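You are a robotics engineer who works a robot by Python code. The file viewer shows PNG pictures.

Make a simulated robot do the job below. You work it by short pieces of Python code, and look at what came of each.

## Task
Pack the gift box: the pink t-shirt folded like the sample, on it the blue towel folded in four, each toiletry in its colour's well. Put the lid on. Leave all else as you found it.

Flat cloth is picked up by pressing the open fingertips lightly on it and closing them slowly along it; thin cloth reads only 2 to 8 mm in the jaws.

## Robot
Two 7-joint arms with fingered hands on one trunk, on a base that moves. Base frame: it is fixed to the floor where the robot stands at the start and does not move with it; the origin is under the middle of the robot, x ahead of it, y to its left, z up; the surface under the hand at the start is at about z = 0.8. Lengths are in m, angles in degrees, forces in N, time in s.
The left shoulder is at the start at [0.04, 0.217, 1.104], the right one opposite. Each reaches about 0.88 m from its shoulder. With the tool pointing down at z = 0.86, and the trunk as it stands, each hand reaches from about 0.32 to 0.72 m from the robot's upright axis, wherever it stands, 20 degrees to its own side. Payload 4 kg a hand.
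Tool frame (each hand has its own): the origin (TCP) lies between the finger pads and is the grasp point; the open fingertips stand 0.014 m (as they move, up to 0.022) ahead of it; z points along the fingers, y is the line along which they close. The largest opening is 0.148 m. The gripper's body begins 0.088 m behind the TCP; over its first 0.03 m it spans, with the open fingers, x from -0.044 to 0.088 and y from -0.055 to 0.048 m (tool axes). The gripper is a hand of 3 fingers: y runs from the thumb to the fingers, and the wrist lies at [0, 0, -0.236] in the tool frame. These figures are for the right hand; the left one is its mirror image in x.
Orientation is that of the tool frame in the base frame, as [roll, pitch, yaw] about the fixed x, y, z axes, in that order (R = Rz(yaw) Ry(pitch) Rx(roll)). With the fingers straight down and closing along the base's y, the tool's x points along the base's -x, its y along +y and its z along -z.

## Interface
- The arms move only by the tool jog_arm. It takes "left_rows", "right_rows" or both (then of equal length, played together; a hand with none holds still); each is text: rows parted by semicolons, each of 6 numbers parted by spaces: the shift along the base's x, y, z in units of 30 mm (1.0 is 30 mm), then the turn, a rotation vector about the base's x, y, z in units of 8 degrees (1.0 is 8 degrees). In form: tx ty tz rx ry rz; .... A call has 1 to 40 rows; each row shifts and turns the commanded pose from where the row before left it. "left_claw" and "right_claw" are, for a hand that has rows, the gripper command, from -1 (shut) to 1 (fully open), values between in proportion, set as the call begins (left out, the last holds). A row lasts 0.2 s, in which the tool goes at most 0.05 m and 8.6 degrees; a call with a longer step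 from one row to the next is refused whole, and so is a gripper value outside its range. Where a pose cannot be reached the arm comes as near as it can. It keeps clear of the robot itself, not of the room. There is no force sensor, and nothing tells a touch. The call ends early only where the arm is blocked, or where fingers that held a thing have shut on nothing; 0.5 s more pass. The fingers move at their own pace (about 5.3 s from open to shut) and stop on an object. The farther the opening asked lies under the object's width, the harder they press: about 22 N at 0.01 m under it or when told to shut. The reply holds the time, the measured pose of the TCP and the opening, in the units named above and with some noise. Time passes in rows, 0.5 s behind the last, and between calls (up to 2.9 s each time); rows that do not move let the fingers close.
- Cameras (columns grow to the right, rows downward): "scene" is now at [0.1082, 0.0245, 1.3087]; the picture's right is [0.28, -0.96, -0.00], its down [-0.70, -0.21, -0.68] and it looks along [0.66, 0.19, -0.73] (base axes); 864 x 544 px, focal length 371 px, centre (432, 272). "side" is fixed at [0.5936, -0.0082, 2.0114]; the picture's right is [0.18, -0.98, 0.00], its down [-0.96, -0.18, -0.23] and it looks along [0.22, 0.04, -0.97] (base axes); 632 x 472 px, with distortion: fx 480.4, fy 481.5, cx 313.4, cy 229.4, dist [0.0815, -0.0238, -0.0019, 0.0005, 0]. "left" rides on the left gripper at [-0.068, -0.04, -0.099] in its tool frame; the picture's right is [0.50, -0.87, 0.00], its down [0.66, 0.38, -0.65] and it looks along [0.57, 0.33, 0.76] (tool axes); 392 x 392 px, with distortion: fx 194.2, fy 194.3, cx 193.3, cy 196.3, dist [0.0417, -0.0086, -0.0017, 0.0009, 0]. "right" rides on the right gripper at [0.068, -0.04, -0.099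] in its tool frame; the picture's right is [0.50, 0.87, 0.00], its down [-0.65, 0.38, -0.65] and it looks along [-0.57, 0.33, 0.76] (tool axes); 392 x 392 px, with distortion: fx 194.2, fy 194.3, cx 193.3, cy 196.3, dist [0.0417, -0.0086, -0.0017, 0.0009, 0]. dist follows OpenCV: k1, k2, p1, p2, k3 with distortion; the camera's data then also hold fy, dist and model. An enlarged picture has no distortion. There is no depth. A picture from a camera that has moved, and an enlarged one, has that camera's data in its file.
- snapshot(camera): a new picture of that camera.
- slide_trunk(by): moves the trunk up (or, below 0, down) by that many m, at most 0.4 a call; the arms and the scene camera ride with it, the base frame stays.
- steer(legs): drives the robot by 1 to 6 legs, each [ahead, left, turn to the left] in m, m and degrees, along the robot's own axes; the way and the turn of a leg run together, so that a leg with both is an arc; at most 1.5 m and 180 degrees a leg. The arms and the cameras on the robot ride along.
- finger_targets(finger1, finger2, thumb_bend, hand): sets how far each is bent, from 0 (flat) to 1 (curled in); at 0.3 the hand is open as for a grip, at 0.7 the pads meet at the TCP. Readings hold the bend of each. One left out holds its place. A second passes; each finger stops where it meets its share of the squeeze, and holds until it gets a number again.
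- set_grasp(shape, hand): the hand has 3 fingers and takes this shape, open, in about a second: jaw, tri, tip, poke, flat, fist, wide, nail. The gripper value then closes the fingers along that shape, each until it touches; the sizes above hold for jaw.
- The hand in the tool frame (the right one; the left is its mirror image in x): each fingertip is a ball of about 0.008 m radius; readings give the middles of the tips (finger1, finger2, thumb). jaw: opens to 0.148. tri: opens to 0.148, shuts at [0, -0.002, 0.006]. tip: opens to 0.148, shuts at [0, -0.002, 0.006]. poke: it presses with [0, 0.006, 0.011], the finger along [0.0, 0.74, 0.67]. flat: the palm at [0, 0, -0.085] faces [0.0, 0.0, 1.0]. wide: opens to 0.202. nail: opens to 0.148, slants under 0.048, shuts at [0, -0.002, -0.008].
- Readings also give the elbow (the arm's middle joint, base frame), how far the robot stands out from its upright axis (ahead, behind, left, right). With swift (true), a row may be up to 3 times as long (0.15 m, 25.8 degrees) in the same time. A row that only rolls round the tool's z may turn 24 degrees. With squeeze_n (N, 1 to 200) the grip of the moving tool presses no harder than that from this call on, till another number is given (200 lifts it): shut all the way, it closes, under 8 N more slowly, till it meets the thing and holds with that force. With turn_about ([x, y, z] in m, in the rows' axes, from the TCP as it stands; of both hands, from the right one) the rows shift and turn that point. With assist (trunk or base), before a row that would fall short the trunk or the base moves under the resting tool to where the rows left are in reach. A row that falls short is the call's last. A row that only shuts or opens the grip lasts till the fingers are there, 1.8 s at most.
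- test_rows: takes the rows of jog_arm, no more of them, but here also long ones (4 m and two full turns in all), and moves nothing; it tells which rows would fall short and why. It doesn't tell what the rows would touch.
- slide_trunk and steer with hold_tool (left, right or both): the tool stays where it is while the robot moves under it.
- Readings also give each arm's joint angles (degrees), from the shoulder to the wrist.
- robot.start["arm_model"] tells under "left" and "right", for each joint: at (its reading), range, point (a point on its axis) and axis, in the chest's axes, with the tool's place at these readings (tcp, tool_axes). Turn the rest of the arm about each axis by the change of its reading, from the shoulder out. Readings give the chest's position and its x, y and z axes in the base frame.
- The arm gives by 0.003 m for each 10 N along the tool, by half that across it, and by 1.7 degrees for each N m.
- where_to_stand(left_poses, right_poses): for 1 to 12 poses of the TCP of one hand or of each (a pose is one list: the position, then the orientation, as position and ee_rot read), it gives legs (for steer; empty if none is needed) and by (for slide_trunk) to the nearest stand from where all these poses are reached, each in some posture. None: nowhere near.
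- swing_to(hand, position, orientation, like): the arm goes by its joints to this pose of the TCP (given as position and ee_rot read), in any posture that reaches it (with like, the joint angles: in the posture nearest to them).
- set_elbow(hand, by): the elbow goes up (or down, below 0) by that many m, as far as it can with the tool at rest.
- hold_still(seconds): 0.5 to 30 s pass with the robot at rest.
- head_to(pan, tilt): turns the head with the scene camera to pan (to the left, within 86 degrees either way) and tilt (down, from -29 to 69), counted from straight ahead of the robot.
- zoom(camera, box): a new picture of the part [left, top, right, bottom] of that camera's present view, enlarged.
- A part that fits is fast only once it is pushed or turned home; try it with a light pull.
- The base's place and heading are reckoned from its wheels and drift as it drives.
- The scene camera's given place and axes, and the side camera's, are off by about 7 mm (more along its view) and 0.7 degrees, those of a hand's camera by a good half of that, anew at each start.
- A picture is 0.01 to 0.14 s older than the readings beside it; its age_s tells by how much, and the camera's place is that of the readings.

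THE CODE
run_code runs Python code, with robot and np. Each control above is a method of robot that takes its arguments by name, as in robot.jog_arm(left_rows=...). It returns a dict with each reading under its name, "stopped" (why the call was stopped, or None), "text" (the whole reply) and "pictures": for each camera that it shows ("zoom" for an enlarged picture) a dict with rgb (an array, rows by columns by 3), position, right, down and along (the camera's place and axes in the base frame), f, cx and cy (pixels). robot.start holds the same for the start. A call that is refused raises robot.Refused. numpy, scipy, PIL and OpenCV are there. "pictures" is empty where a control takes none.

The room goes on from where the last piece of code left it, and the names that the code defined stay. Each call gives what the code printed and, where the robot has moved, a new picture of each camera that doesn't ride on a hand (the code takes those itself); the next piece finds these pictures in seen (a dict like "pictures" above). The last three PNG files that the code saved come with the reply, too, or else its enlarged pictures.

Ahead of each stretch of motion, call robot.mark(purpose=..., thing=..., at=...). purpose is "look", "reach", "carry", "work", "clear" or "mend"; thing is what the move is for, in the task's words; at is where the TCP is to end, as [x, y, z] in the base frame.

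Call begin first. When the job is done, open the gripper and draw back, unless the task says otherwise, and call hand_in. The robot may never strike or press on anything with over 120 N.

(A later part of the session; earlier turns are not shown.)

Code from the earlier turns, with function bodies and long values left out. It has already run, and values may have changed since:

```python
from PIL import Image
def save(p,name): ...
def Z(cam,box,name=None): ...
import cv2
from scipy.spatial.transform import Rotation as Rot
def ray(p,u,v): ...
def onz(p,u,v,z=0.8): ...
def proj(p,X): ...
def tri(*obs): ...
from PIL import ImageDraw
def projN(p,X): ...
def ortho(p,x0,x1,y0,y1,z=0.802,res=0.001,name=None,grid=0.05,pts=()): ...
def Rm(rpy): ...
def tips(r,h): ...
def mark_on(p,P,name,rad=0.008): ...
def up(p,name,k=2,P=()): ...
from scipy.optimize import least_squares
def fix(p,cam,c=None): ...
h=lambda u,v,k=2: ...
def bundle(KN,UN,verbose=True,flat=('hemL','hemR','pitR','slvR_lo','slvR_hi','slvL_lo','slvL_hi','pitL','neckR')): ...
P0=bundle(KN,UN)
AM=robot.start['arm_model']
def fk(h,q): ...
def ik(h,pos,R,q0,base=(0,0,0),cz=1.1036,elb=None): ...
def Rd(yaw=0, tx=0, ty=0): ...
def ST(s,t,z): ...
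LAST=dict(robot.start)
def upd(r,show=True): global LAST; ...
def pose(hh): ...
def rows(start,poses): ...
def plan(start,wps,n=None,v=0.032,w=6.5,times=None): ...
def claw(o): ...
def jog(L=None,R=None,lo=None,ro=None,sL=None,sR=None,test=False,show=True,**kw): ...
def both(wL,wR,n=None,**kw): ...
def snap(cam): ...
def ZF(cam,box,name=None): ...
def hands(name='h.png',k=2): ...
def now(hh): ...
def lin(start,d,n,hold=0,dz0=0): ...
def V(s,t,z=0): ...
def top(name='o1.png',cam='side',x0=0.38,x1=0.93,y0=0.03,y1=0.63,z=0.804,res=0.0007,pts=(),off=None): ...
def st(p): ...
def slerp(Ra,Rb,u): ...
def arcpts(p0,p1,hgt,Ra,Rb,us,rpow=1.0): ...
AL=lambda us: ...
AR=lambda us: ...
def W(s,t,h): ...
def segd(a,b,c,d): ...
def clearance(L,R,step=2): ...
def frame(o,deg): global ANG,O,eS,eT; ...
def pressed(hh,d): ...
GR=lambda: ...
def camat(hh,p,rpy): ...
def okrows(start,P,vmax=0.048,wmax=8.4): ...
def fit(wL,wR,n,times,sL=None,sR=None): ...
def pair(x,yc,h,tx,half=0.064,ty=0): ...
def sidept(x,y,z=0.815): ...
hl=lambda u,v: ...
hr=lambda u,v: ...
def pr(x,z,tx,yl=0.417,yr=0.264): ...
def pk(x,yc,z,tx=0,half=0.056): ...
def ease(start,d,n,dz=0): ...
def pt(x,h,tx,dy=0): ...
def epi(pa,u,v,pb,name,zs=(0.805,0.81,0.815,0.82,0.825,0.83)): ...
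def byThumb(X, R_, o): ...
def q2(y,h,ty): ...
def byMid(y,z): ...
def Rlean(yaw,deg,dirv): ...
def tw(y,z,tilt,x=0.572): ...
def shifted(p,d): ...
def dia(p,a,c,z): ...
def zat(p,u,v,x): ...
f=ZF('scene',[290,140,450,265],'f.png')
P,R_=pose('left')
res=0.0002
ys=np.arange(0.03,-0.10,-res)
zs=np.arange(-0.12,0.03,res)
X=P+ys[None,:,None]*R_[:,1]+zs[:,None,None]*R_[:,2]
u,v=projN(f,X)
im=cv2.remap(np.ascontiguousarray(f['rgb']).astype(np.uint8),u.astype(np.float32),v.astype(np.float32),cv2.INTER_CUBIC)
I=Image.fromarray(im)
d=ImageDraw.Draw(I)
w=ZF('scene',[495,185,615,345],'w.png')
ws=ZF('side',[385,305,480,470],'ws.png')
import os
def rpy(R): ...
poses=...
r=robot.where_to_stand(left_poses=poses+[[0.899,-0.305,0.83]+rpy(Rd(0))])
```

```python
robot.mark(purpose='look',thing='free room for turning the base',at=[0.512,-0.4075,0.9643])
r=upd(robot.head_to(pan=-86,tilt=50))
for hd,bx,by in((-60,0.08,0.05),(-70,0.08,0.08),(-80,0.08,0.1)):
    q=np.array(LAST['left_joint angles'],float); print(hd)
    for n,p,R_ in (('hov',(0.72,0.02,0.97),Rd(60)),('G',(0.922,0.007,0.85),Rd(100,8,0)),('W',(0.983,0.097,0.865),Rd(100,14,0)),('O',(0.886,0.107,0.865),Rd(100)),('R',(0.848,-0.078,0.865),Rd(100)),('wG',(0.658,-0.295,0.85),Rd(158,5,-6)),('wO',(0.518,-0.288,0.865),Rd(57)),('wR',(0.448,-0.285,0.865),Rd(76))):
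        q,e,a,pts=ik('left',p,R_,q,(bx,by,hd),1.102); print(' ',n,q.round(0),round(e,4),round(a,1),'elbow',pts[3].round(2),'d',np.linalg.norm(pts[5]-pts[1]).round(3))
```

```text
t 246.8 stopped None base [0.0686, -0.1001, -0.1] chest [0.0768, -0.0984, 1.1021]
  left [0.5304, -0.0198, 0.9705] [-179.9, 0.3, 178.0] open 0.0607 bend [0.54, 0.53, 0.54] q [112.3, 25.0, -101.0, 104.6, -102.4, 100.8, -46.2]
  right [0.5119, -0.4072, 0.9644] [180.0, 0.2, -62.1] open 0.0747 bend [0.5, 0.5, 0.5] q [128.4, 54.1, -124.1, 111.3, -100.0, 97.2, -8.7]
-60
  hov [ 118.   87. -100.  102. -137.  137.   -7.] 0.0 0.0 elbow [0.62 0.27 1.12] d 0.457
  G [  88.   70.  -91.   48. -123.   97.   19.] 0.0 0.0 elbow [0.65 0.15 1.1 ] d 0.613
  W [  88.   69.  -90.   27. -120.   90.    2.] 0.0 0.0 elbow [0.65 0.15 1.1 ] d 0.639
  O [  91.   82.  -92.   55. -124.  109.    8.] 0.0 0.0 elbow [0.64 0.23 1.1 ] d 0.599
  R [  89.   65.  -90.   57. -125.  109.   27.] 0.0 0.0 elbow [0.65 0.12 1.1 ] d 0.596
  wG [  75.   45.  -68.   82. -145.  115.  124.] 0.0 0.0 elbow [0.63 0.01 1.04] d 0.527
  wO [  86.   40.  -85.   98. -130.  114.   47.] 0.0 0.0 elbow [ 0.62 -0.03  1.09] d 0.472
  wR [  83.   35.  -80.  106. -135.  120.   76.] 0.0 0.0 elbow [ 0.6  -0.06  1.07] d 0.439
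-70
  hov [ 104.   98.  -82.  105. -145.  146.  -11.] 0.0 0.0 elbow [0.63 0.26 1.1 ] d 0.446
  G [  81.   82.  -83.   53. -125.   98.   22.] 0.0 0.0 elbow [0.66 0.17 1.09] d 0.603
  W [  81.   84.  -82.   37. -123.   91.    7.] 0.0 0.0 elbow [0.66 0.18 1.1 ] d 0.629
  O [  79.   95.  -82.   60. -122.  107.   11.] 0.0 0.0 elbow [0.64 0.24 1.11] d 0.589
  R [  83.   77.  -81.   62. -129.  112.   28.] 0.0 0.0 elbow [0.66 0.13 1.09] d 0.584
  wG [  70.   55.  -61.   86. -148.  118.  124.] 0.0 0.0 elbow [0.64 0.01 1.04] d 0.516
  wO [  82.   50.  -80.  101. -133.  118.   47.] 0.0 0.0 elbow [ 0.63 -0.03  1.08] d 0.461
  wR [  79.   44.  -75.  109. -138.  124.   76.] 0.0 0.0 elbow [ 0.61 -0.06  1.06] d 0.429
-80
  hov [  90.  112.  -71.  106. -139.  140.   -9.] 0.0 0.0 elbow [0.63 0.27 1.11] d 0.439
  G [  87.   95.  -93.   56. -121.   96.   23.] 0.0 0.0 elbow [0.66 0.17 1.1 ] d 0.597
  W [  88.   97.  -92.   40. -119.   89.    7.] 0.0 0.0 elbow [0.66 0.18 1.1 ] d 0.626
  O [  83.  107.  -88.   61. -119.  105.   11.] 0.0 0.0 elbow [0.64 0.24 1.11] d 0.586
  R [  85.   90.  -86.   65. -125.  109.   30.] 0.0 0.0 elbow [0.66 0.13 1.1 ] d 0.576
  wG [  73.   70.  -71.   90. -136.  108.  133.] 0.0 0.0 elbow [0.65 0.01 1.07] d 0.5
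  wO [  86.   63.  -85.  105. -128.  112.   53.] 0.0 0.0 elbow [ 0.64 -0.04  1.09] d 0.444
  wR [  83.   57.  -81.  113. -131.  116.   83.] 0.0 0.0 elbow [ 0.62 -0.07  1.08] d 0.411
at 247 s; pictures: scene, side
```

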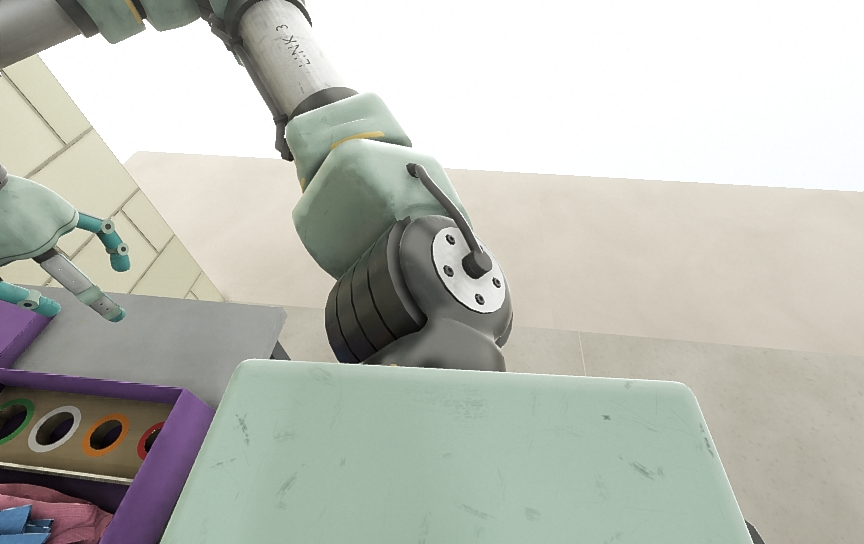

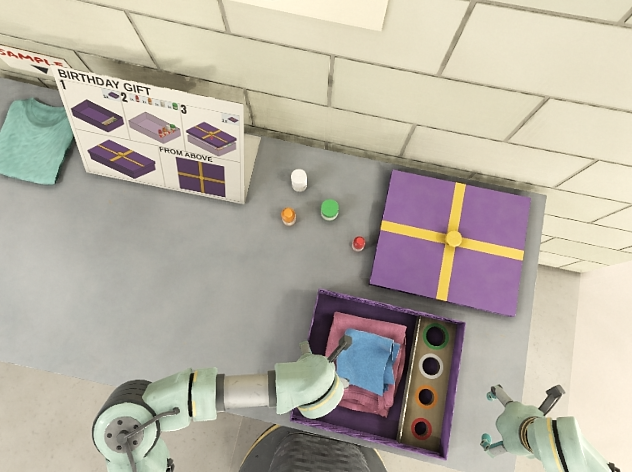

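```python
def legto(x,y,hd):
    b=LAST['robot x, y, heading']; th=np.radians(hd-b[2]); d=np.array([x-b[0],y-b[1]]); a=-np.radians(b[2])-th/2
    v=np.array([[np.cos(a),-np.sin(a)],[np.sin(a),np.cos(a)]])@d/np.sinc(th/2/np.pi)
    return [round(float(v[0]),4),round(float(v[1]),4),round(float(np.degrees(th)),2)]
robot.mark(purpose='reach',thing='green toiletry',at=[0.922,0.007,0.85])
upd(robot.head_to(pan=38,tilt=46),False)
lg=legto(0.074,0.07,-70); print(lg)
r=upd(robot.steer(legs=[lg])); print(r['text'][:300])
```

```text
[-0.0993, 0.1516, -69.9]
t 252.8 stopped None base [0.0788, 0.073, -70.6] chest [0.0804, 0.0673, 1.1021]
  left [0.3059, -0.3341, 0.97] [-179.9, 0.3, 107.6] open 0.0607 bend [0.54, 0.53, 0.54] q [112.3, 24.9, -101.0, 104.6, -102.4, 100.8, -46.2]
  right [-0.0649, -0.4463, 0.9643] [-180.0, 0.2, -132.5] open 0.0747 bend [0.5, 0.5, 0.5] q [128.4, 54.1, -124.1, 111.2, -100.0, 97.2, -8.7]
time_s: 252.8
left_position: [0.3059, -0.3341, 0.97]
left_ee_rot: [-179.9, 0.3, 107.6]
left_opening: 0.0607
left_shape: jaw
left_bend: [0.54, 0.53, 0.54]
left_fingertips: [[-0.033, 0.0197, 0.0064], [0.0333, 0.0196, 0.0057], [0.0, -0.0376, 0.0061]]
left_joint angles: [112.3, 24.9, -101.0, 104.6, -102
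at 253 s; pictures: scene, side
```

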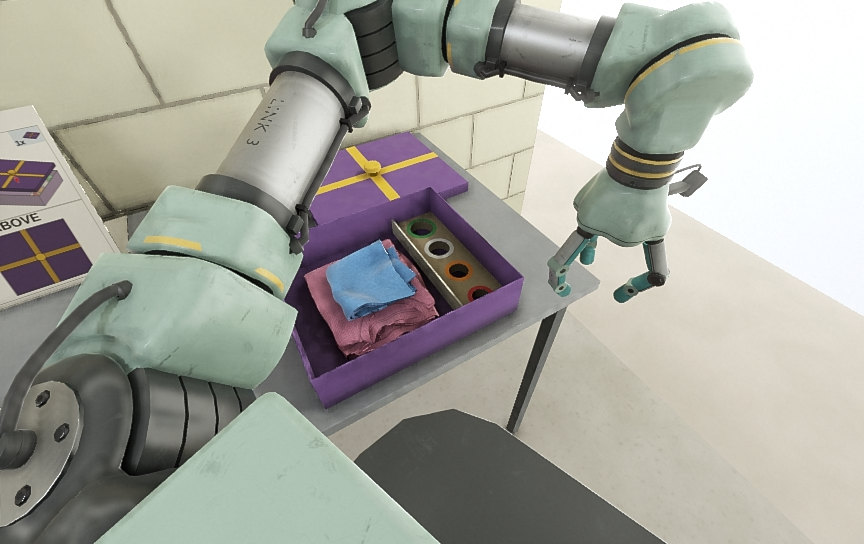

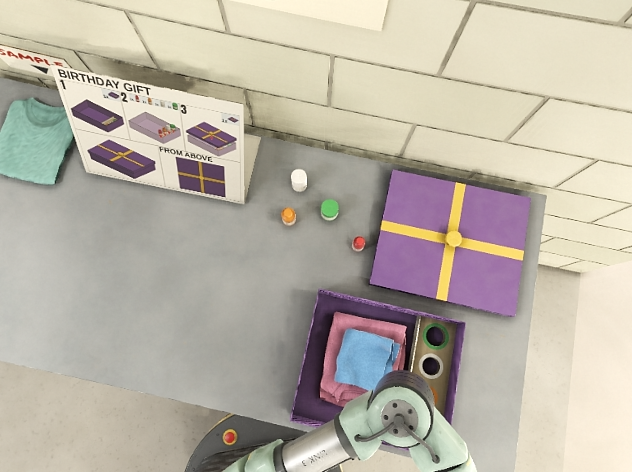

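```python
def ringfit(p,c0,rin,z=0.8248,verbose=False,name=None):
    # fit the outer edge of the coloured ring (radius rin+0.008) in picture p, on the plane z
    c=np.array(c0[:2],float); im=np.ascontiguousarray(p['rgb']).astype(np.float32); ro=rin+0.008
    for it,w in enumerate((0.005,0.003,0.002,0.0015)):
        th=np.radians(np.arange(0,360,3)); rs=np.linspace(ro-w,ro+w,61)
        X=np.stack([c[0]+np.cos(th)[:,None]*rs,c[1]+np.sin(th)[:,None]*rs,np.full((len(th),len(rs)),z)],-1)
        u,v=projN(p,X); A=cv2.remap(im,u.astype(np.float32),v.astype(np.float32),cv2.INTER_LINEAR)
        A=cv2.GaussianBlur(A,(7,1),1.5); G=np.linalg.norm(A[:,2:]-A[:,:-2],axis=2); j=G.argmax(1)+1
        Pn=X[np.arange(len(th)),j,:2]
        s=least_squares(lambda a:(np.linalg.norm(Pn-a[:2],axis=1)-a[2])*1000,np.r_[c,ro],loss='cauchy',f_scale=0.15)
        c=s.x[:2]; inl=np.mean(np.abs(s.fun)<0.3)
    return c,s.x[2],inl
WR=dict(wG=0.0232,wW=0.0205,wO=0.018,wR=0.0155)
for n in WR:
    c,r_,i=ringfit(ws,P0[n],WR[n]); print('side',n,c.round(4),round(r_,4),round(i,2))
w=ZF('scene',[385,180,535,320],'w.png')
ortho(w,0.38,0.73,-0.38,-0.2,z=0.8248,res=0.0004,name='o1.png',grid=0.01,pts=[P0[n] for n in WR])
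l=ZF('scene',[300,120,480,235],'l.png')
```

```text
side wG [ 0.6531 -0.3011] 0.031 0.88
side wW [ 0.5832 -0.2977] 0.0285 0.92
side wO [ 0.5133 -0.2942] 0.026 0.86
side wR [ 0.4434 -0.2908] 0.0235 0.92
at 253 s; pictures: w.png, o1.png, l.png
```

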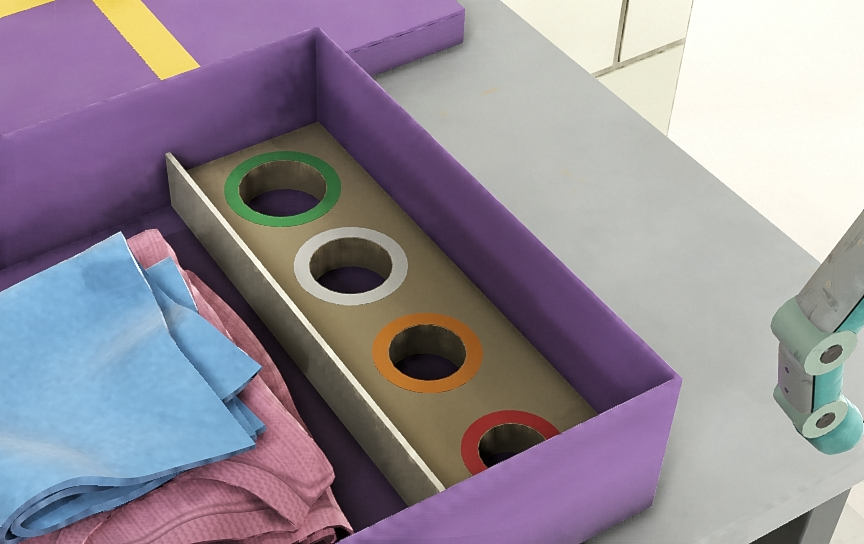

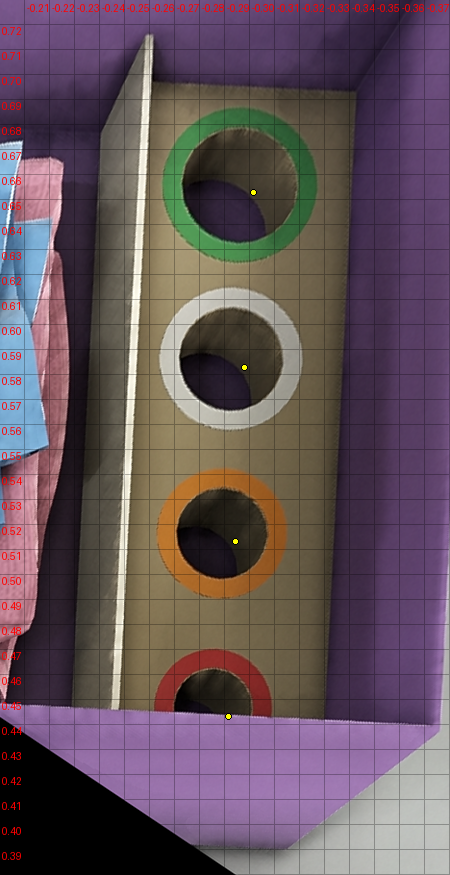

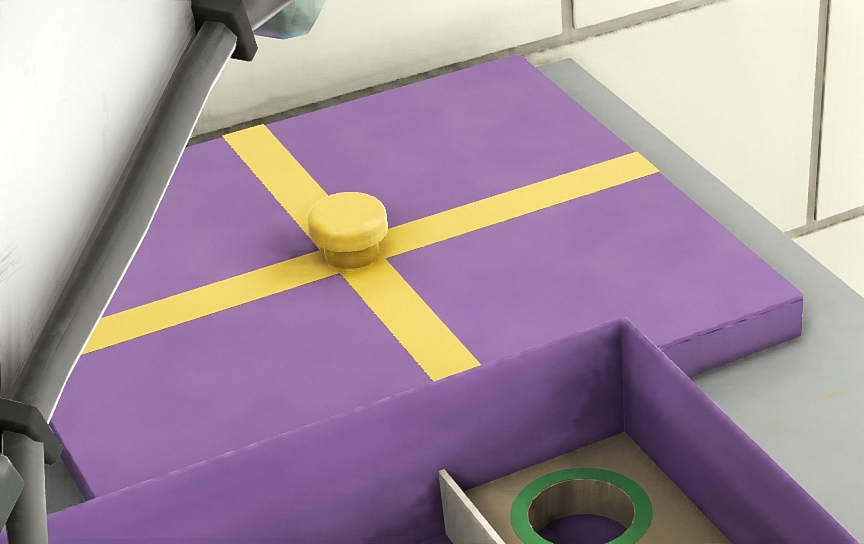

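```python
WR['wG']=0.023
W0=dict(wG=(0.6531,-0.3011),wW=(0.5832,-0.2977),wO=(0.5133,-0.2942),wR=(0.4434,-0.2908))
for n in WR:
    c,r_,i=ringfit(w,np.array(W0[n])+[0.003,0.0055],WR[n]); print('scene',n,c.round(4),round(r_,4),round(i,2),(c-W0[n]).round(4))
for n,uv,z,o in (('lidFR',(523,55),0.8262,(1.0372,-0.4964)),('lidNR',(802,297),0.8262,(0.7344,-0.482)),('knob',(348,211),0.850,(0.8938,-0.3119))):
    p=onz(l,*uv,z); print(n,p.round(4),(p[:2]-o).round(4))
print(onz(w,318,28,0.885),onz(w,681,377,0.885))
OFF=np.array([0.003,0.0055,0])
B0=dict(G=(0.9163,0.0012),W=(0.9778,0.091),O=(0.881,0.1005),R=(0.8432,-0.0843))
print(LAST["left joints allow a turn about the tool's z of"])
bs=(LAST['chest position'][0]-0.0017,LAST['chest position'][1]+0.0047,-70.6)
q=np.array(LAST['left_joint angles'],float)
for n,p,R_ in (('a',(0.55,-0.25,0.97),Rd(-20)),('b',(0.75,-0.12,0.95),Rd(40)),('G',(0.9193,0.0067,0.85),Rd(100,8,0)),('G',(0.9193,0.0067,0.85),Rd(158,5,-6)),('wG',(0.658,-0.295,0.85),Rd(158,5,-6))):
    q,e,a,pts=ik('left',p,R_,q,bs,1.102); print(' ',n,q.round(0),round(e,4),round(a,1),'elbow',pts[3].round(2),'d',np.linalg.norm(pts[5]-pts[1]).round(3))
```

```text
scene wG [ 0.6561 -0.2957] 0.031 0.92 [0.003  0.0054]
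scene wW [ 0.5867 -0.2923] 0.0284 0.93 [0.0035 0.0054]
scene wO [ 0.5168 -0.2886] 0.026 0.85 [0.0035 0.0056]
scene wR [ 0.4469 -0.2851] 0.0236 0.6 [0.0035 0.0057]
lidFR [ 1.0335 -0.4912  0.8262] [-0.0037  0.0052]
lidNR [ 0.7329 -0.473   0.8262] [-0.0015  0.009 ]
knob [ 0.8957 -0.3081  0.85  ] [0.0019 0.0038]
[ 0.693  -0.3435  0.885 ] [ 0.4029 -0.3295  0.885 ]
[120.0, -250.0]
  a [ 117.   57. -110.  104. -110.  110.  -31.] 0.0 0.0 elbow [0.64 0.01 1.2 ] d 0.449
  b [ 122.   79. -114.   86. -126.  121.  -15.] 0.0 0.0 elbow [0.66 0.14 1.14] d 0.514
  G [ 108.   84. -117.   55. -117.   93.   24.] 0.0 0.0 elbow [0.66 0.16 1.11] d 0.599
  G [ 106.   85. -114.   51. -109.   92.   76.] 0.0 0.0 elbow [0.66 0.17 1.11] d 0.608
  wG [  98.   59. -106.   88. -118.   90.  141.] 0.0 0.0 elbow [0.65 0.01 1.12] d 0.509
at 253 s; pictures: none, as the robot has not moved
```

```python
def Rl(yaw,lean,dirn): return Rd(yaw,lean*np.cos(np.radians(dirn)),lean*np.sin(np.radians(dirn)))
TZ=0.8015
RG=Rl(38.5,12,-51.5)
cG=np.r_[B0['G'],TZ+0.038]+OFF
gG=cG-0.006*RG[:,2]; print(gG)
pre=gG+[0,0,0.05]
L,_=fit([(np.array([0.62,-0.17,0.97]),Rl(-15,6,-51.5)),(np.array([0.86,-0.02,0.94]),Rl(28,11,-51.5)),(pre,RG)],None,18,[1,0.85,0.3])
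print(len(L)); t=jog(L,test=True)
```

```text
[0.9185 0.0077 0.8454]
20
every row is in reach
left fingertips at the last pose, as now bent (base frame): [[0.934, 0.042, 0.886], [0.882, 0.001, 0.886], [0.942, -0.022, 0.898]]
at 253 s; pictures: scene, side
```

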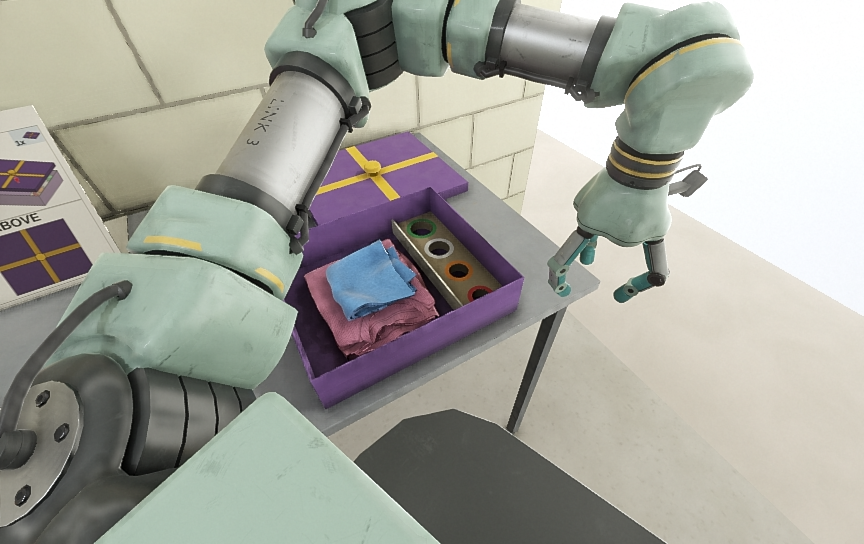

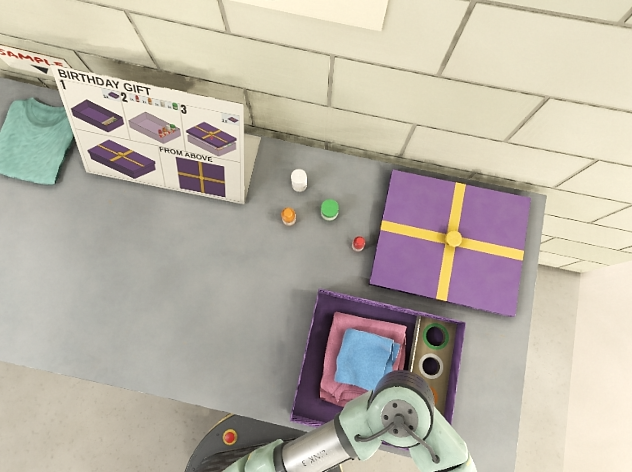

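```python
robot.mark(purpose='reach',thing='green toiletry',at=gG.round(4).tolist())
jog(L,lo=0.066)
def circ(p,im,c,r,z,col=(255,0,0),k=1):
    th=np.radians(np.arange(0,360,10)); X=np.stack([c[0]+r*np.cos(th),c[1]+r*np.sin(th),np.full(len(th),z)],-1)
    u,v=projN(p,X[None]); d=ImageDraw.Draw(im)
    for a,b_ in zip(u[0],v[0]): d.ellipse([(a+.5)*k-1.5,(b_+.5)*k-1.5,(a+.5)*k+.5,(b_+.5)*k+.5],fill=col)
def show(p,circs,name,k=2):
    I=Image.fromarray(np.ascontiguousarray(p['rgb']).astype(np.uint8)); I=I.resize((I.size[0]*k,I.size[1]*k),Image.BICUBIC)
    for c in circs: circ(p,I,*c,k=k)
    I.save(name)
def zoomat(cam,X,half,name=None):
    p=snap(cam); u,v=proj(p,X); Hh,Wd=p['rgb'].shape[:2]
    return ZF(cam,[int(max(0,u-half)),int(max(0,v-half)),int(min(Wd,u+half)),int(min(Hh,v+half))],name)
hp=snap('left'); show(hp,[(cG,0.022,0.8515),(cG,0.022,TZ)],'h.png')
hz=zoomat('left',cG-[0,0,0.01],55); show(hz,[(cG,0.022,0.8515),(cG,0.022,TZ)],'h2.png')
```

```text
t 257.3 stopped None base [0.0788, 0.073, -70.6] chest [0.0818, 0.0695, 1.1021]
  left [0.9202, 0.0082, 0.8945] [-168.1, 0.0, -141.5] open 0.0655 bend [0.53, 0.52, 0.52] q [117.6, 89.8, -112.1, 57.7, -120.8, 99.7, -43.8]
  right [-0.0636, -0.4454, 0.9651] [-180.0, 0.1, -132.5] open 0.0747 bend [0.5, 0.5, 0.5] q [128.3, 54.0, -124.1, 111.0, -99.9, 97.2, -8.9]
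at 257 s; pictures: scene, side, h.png, h2.png
```

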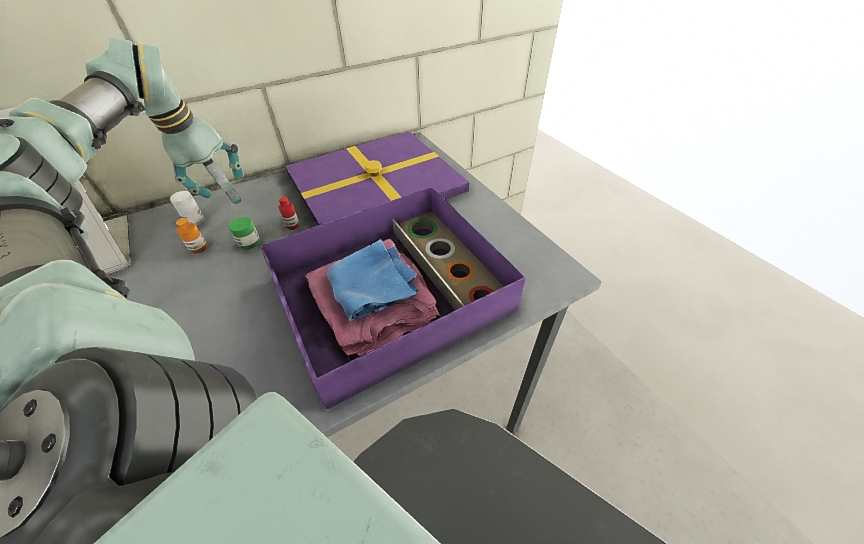

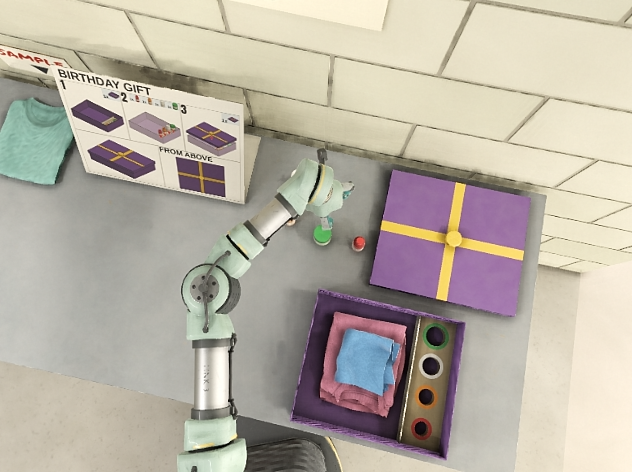

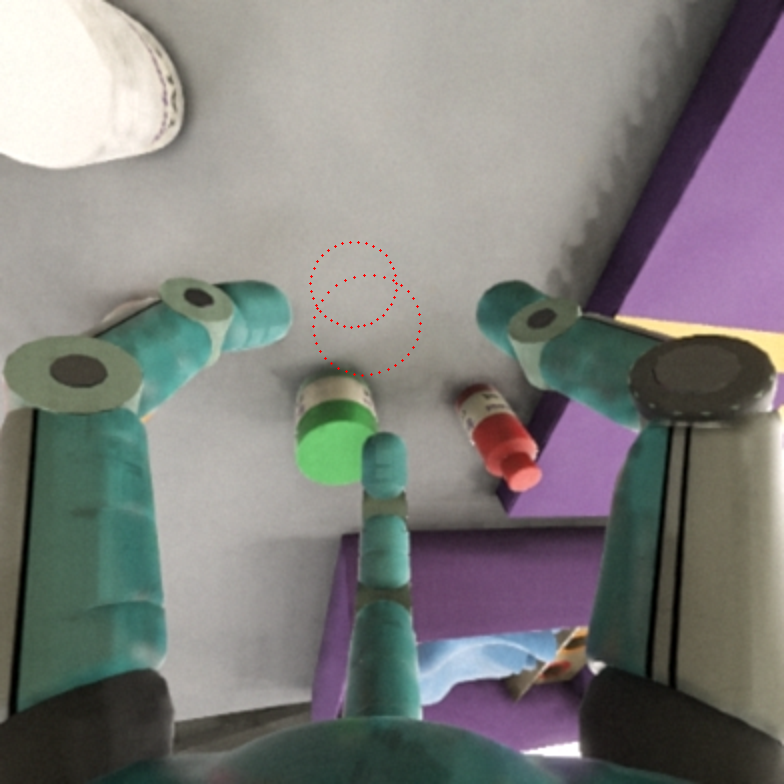

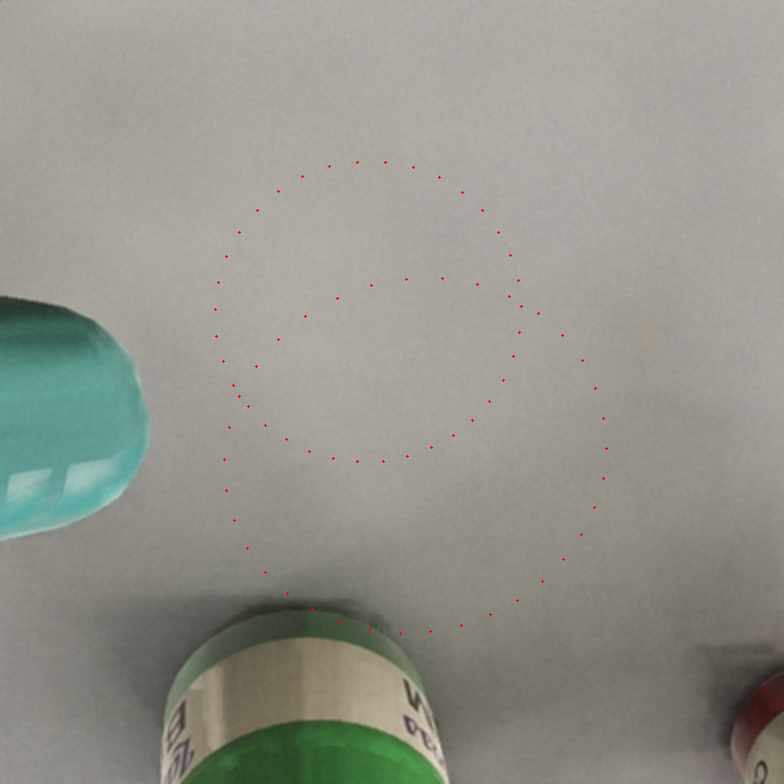

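```python
b=ZF('side',[270,170,385,272],'b.png')
k=ZF('scene',[160,170,310,265],'k.png')
hz=ZF('left',[130,165,280,260],'h2.png')
```

```text
at 257 s; pictures: b.png, k.png, h2.png
```

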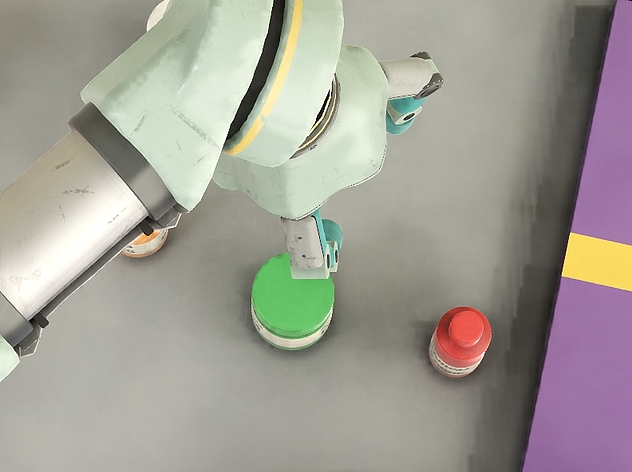

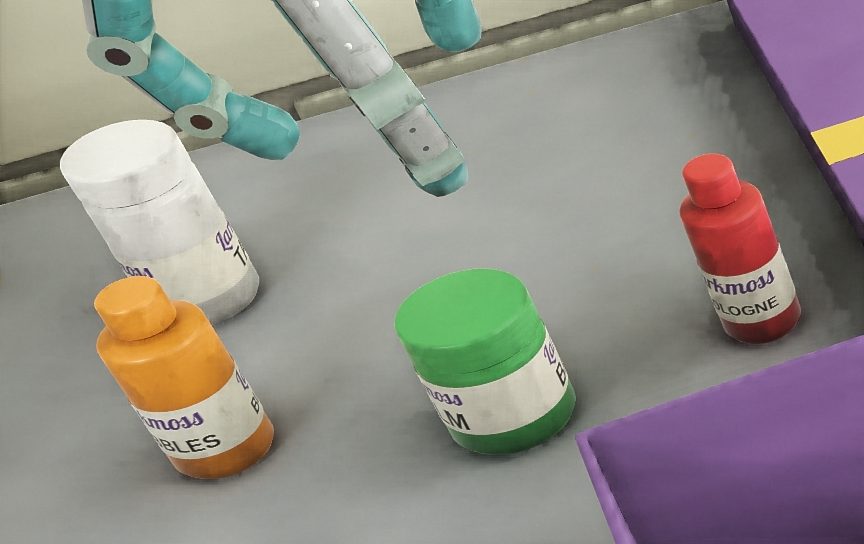

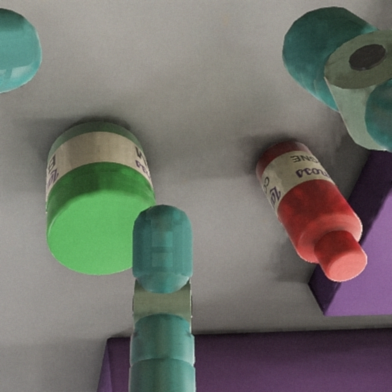

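```python
print('side G',(onz(b,293,294,0.851)+OFF).round(4),' R',(onz(b,465,326,0.871)+OFF).round(4))
print('scene G',onz(k,464,309,0.851).round(4),'R',onz(k,707,168,0.871).round(4),'O',onz(k,127,296,0.871).round(4),'W',onz(k,121,152,0.871).round(4))
print('hand G',onz(hz,101,233,0.851).round(4),'R',onz(hz,347,265,0.871).round(4))
print('triG',tri((k,464,309),(hz,101,233)),'triR',tri((k,707,168),(hz,347,265)))
print({n:(np.array(v)+OFF[:2]).round(4).tolist() for n,v in B0.items()})
```

```text
side G [0.8516 0.0136 0.851 ]  R [ 0.8459 -0.078   0.871 ]
scene G [0.842  0.0123 0.851 ] R [ 0.845  -0.0802  0.871 ] O [0.883  0.1046 0.871 ] W [0.9747 0.0935 0.871 ]
hand G [0.8505 0.0146 0.851 ] R [ 0.8492 -0.0806  0.871 ]
triG (array([0.8472, 0.0132, 0.8474]), [0.0009, 0.0009]) triR (array([ 0.8479, -0.0811,  0.8696]), [0.0006, 0.0006])
{'G': [0.9193, 0.0067], 'W': [0.9808, 0.0965], 'O': [0.884, 0.106], 'R': [0.8462, -0.0788]}
at 257 s; pictures: none, as the robot has not moved
```

```python
TZ=0.800
cG=np.array([0.8485,0.0135,TZ+0.0365]); gG=cG-0.006*RG[:,2]
robot.mark(purpose='reach',thing='green toiletry',at=gG.round(4).tolist())
L,_=fit([(gG+[0.008,0,0.036],RG),(gG+[0,0,0.018],RG),(gG,RG)],None,8,[1,0.35,0.4])
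jog(L,lo=0.062)
hp=snap('left'); show(hp,[(cG,0.022,0.848),(cG,0.022,TZ)],'h.png')
k=zoomat('scene',cG+[0,0,0.01],45); show(k,[(cG,0.022,0.848),(cG,0.022,TZ)],'k.png',1)
```

```text
t 260.1 stopped None base [0.0789, 0.073, -70.6] chest [0.0816, 0.0698, 1.1015]
  left [0.8464, 0.0143, 0.8439] [-168.0, 0.0, -141.5] open 0.0625 bend [0.53, 0.53, 0.53] q [119.6, 102.2, -115.5, 84.4, -126.4, 96.9, -26.9]
  right [-0.0635, -0.4453, 0.9651] [-180.0, 0.1, -132.5] open 0.0747 bend [0.5, 0.5, 0.5] q [128.3, 53.9, -124.1, 110.9, -99.9, 97.2, -8.9]
at 260 s; pictures: scene, side, h.png, k.png
```

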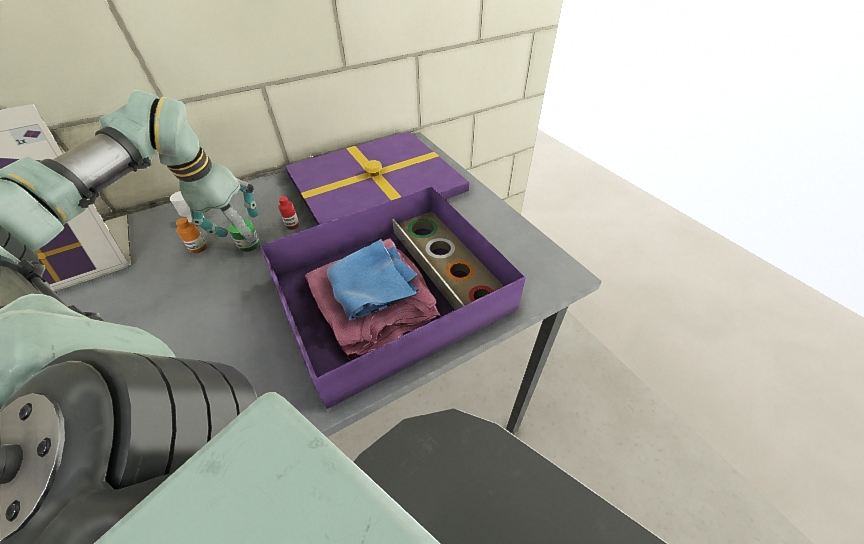

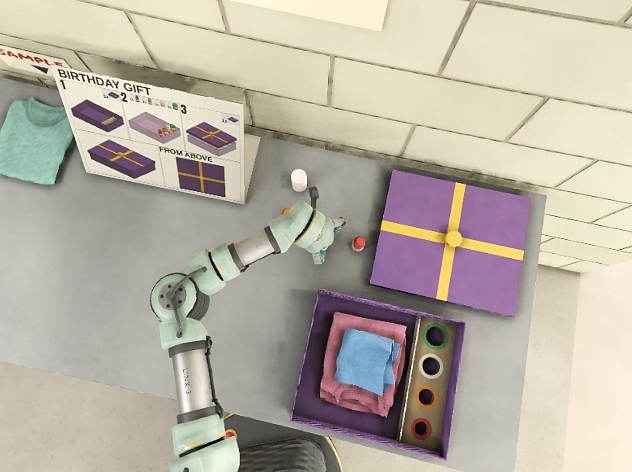

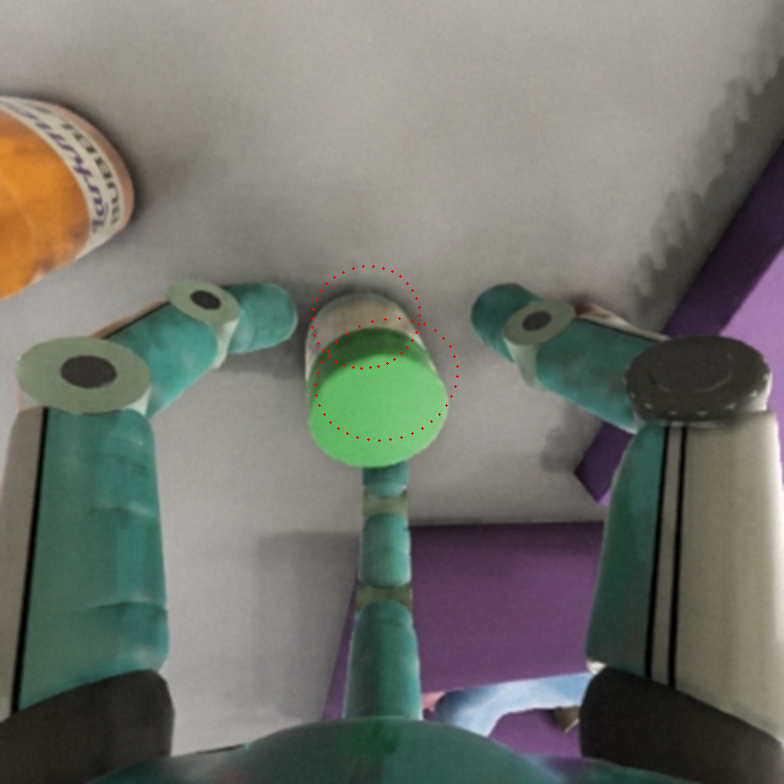

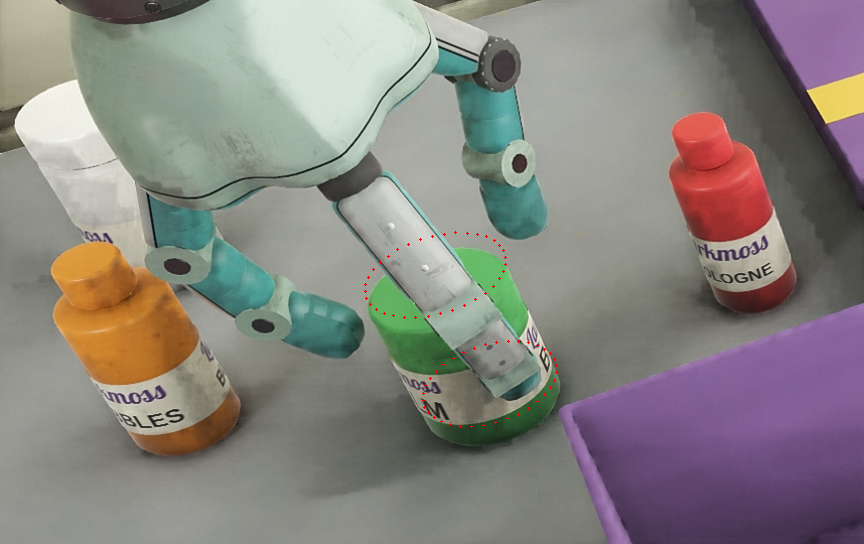

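```python
def edgefit(p,c0,r0,z,ang=(0,360),ws=(0.004,0.002,0.001),freeR=True):
    c=np.array(c0[:2],float); im=np.ascontiguousarray(p['rgb']).astype(np.float32); r_=r0
    for w_ in ws:
        th=np.radians(np.arange(ang[0],ang[1],3)); rs=np.linspace(r_-w_,r_+w_,41)
        X=np.stack([c[0]+np.cos(th)[:,None]*rs,c[1]+np.sin(th)[:,None]*rs,np.full((len(th),len(rs)),z)],-1)
        u,v=projN(p,X); A=cv2.remap(im,u.astype(np.float32),v.astype(np.float32),cv2.INTER_LINEAR)
        A=cv2.GaussianBlur(A,(5,1),1.2); G=np.linalg.norm(A[:,2:]-A[:,:-2],axis=2); j=G.argmax(1)+1
        Pn=X[np.arange(len(th)),j,:2]
        s=least_squares(lambda a:(np.linalg.norm(Pn-a[:2],axis=1)-(a[2] if freeR else r0))*1000,np.r_[c,r_],loss='cauchy',f_scale=0.15)
        c=s.x[:2]; r_=s.x[2] if freeR else r0
    return c.round(4),round(float(r_),4),round(float(np.mean(np.abs(s.fun)<0.3)),2)
hz2=zoomat('left',[0.84,0.015,0.84],55)
print(onz(hp,188.5,206,0.848))
print('now',edgefit(hz2,onz(hp,188.5,206,0.848),0.022,0.848))
print('before',edgefit(hz,(0.848,0.0135),0.022,0.848))
c=edgefit(hz2,onz(hp,188.5,206,0.848),0.022,0.848)[0]
show(hz2,[(c,0.022,0.848),(c,0.022,TZ)],'h2.png'); show(k,[(c,0.022,0.848),(c,0.022,TZ)],'k.png',1)
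print(now('left')[0],tips(LAST,'left'))
```

```text
[0.8382 0.0157 0.848 ]
now (array([0.8364, 0.0143]), 0.0223, 0.66)
before (array([0.847 , 0.0124]), 0.0223, 0.56)
[0.8463 0.0138 0.8436] [[ 0.8612  0.049   0.834 ]
 [ 0.8092  0.0059  0.8339]
 [ 0.8706 -0.0168  0.8462]]
at 260 s; pictures: h2.png, k.png
```

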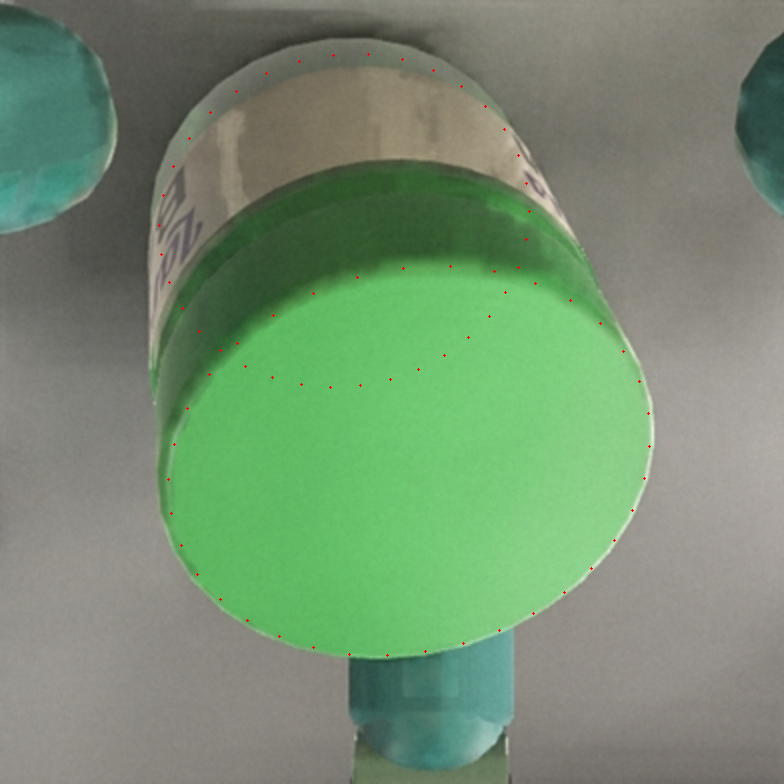

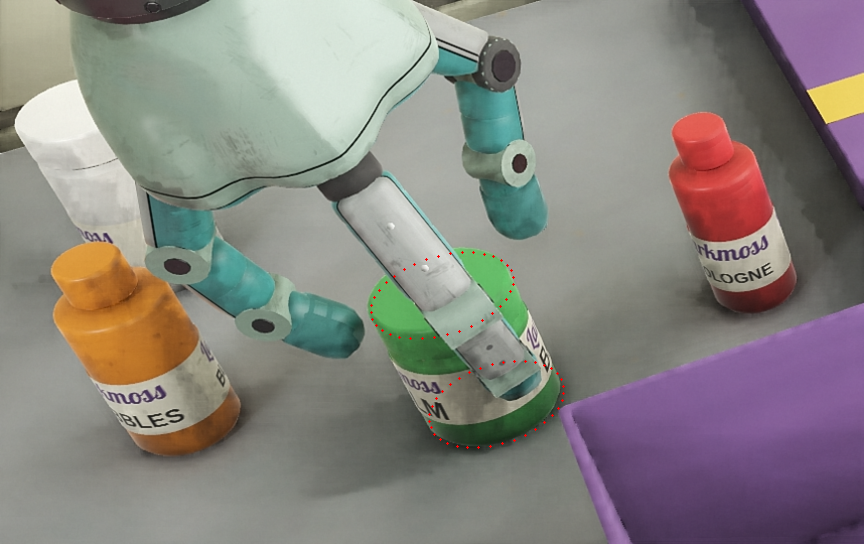

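```python
cG=np.array([0.8385,0.0147,TZ+0.038]); gG=cG-0.006*RG[:,2]
robot.mark(purpose='reach',thing='green toiletry',at=gG.round(4).tolist())
p0=pose('left')
L=[(p0[0]*0.4+gG*0.6,RG),(gG,RG),(gG,RG),(gG,RG),(gG,RG)]
r=jog(L,lo=0.0,squeeze_n=8)
def circum(T):
    T=np.array(T)[:,:2]; s=least_squares(lambda a:np.linalg.norm(T-a[:2],axis=1)-a[2],np.r_[T.mean(0),0.03]); return s.x.round(4)
print(tips(LAST,'left'),circum(tips(LAST,'left')))
hz2=zoomat('left',cG,60); print(edgefit(hz2,cG,0.022,0.850)); show(hz2,[(cG,0.022,0.850),(cG,0.022,TZ)],'h2.png')
```

```text
t 261.6 stopped None base [0.0789, 0.073, -70.6] chest [0.0817, 0.0698, 1.1015]
  left [0.8377, 0.0157, 0.8436] [-168.1, 0.0, -141.5] open 0.0425 bend [0.61, 0.59, 0.58] q [119.0, 103.4, -114.5, 87.0, -127.3, 97.7, -25.8]
  right [-0.0634, -0.4454, 0.9651] [-180.0, 0.1, -132.5] open 0.0747 bend [0.5, 0.5, 0.5] q [128.3, 53.9, -124.1, 110.9, -99.9, 97.2, -8.9]
[[ 0.8482  0.0388  0.8358]
 [ 0.8099  0.0107  0.836 ]
 [ 0.8559 -0.0068  0.845 ]] [0.8373 0.0135 0.0276]
(array([0.8362, 0.0125]), 0.0218, 0.67)
at 262 s; pictures: scene, side, h2.png
```

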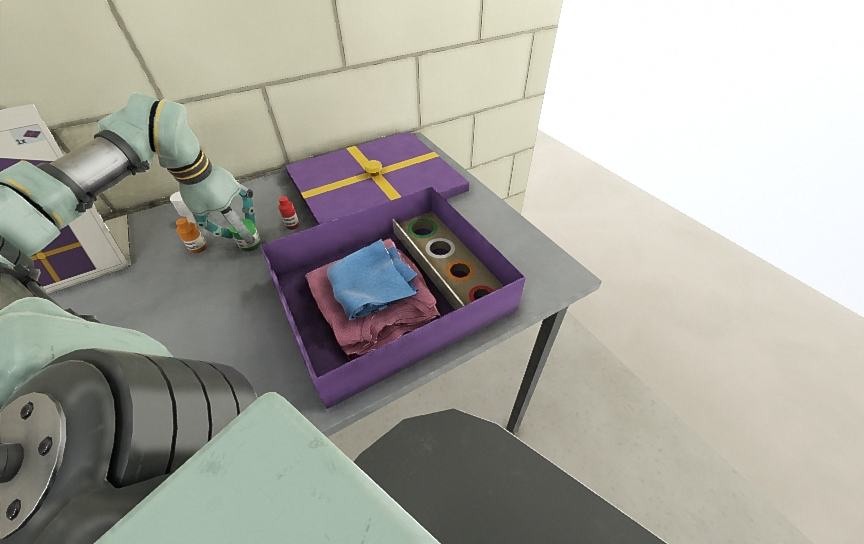

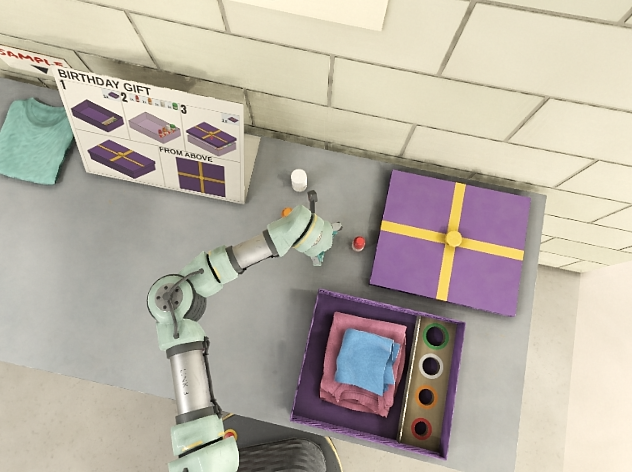

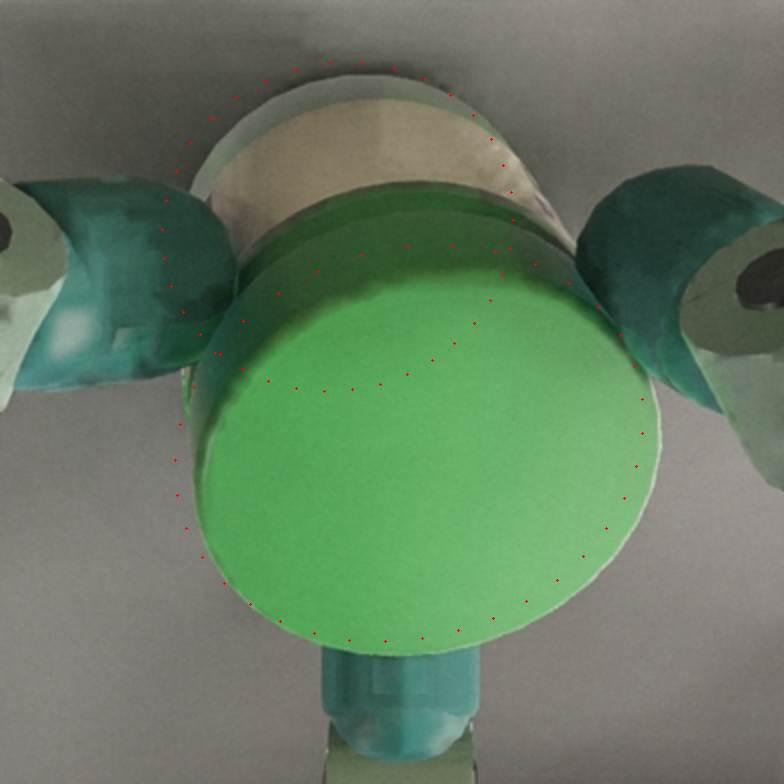

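```python
bot=edgefit(hz2,(0.837,0.013),0.0218,TZ,ang=(-60,75),ws=(0.002,0.001),freeR=False); print('bottom',bot)
topc=edgefit(hz2,(0.8362,0.0125),0.0218,0.850)[0]
P,R_=now('left'); print(P)
HELD=dict(bot=R_.T@(np.r_[bot[0],TZ]-P),top=R_.T@(np.r_[topc,0.850]-P),r=0.0218); print(HELD)
hzG=hz2
WN={n:np.array(W0[n])+[0.0034,0.0055] for n in W0}
def tcpfor(xy,zb,R_): return np.r_[xy,zb]-R_@HELD['bot']
hov=tcpfor(WN['wG'],0.838,RG); print(hov)
robot.mark(purpose='carry',thing='green toiletry',at=tcpfor(WN['wG'],0.803,RG).round(4).tolist())
p0=pose('left')[0]
L,_=fit([(p0+[-0.003,-0.003,0.05],RG),(np.array([0.79,-0.08,0.965]),RG),(np.r_[hov[:2]+[0.012,0.035],0.968],RG),(np.r_[hov[:2],0.935],RG),(hov,RG)],None,17,[0.6,0.7,1.2,0.55,0.6])
print(len(L),np.array([a for a,_ in L]).round(3))
t=robot.test_rows(left_rows=rows(pose('left'),L)); print(t['text'])
```

```text
bottom (array([0.8376, 0.0125]), 0.0218, 0.8)
[0.8374 0.015  0.8435]
{'bot': array([0.0015, 0.007 , 0.0429]), 'top': array([ 0.0025, -0.0025, -0.0062]), 'r': 0.0218}
[ 0.6564 -0.293   0.8815]
20 [[ 0.838  0.016  0.846]
 [ 0.838  0.016  0.854]
 [ 0.837  0.015  0.868]
 [ 0.835  0.013  0.886]
 [ 0.831  0.005  0.909]
 [ 0.818 -0.023  0.938]
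 [ 0.8   -0.06   0.96 ]
 [ 0.782 -0.093  0.965]
 [ 0.759 -0.128  0.966]
 [ 0.732 -0.165  0.967]
 [ 0.705 -0.2    0.968]
 [ 0.683 -0.232  0.968]
 [ 0.669 -0.256  0.968]
 [ 0.662 -0.275  0.962]
 [ 0.657 -0.29   0.946]
 [ 0.656 -0.293  0.929]
 [ 0.656 -0.293  0.911]
 [ 0.656 -0.293  0.895]
 [ 0.656 -0.293  0.885]
 [ 0.656 -0.293  0.881]]
every row is in reach
left fingertips at the last pose, as now bent (base frame): [[0.666, -0.27, 0.874], [0.629, -0.299, 0.874], [0.674, -0.315, 0.883]]
at 262 s; pictures: scene, side
```

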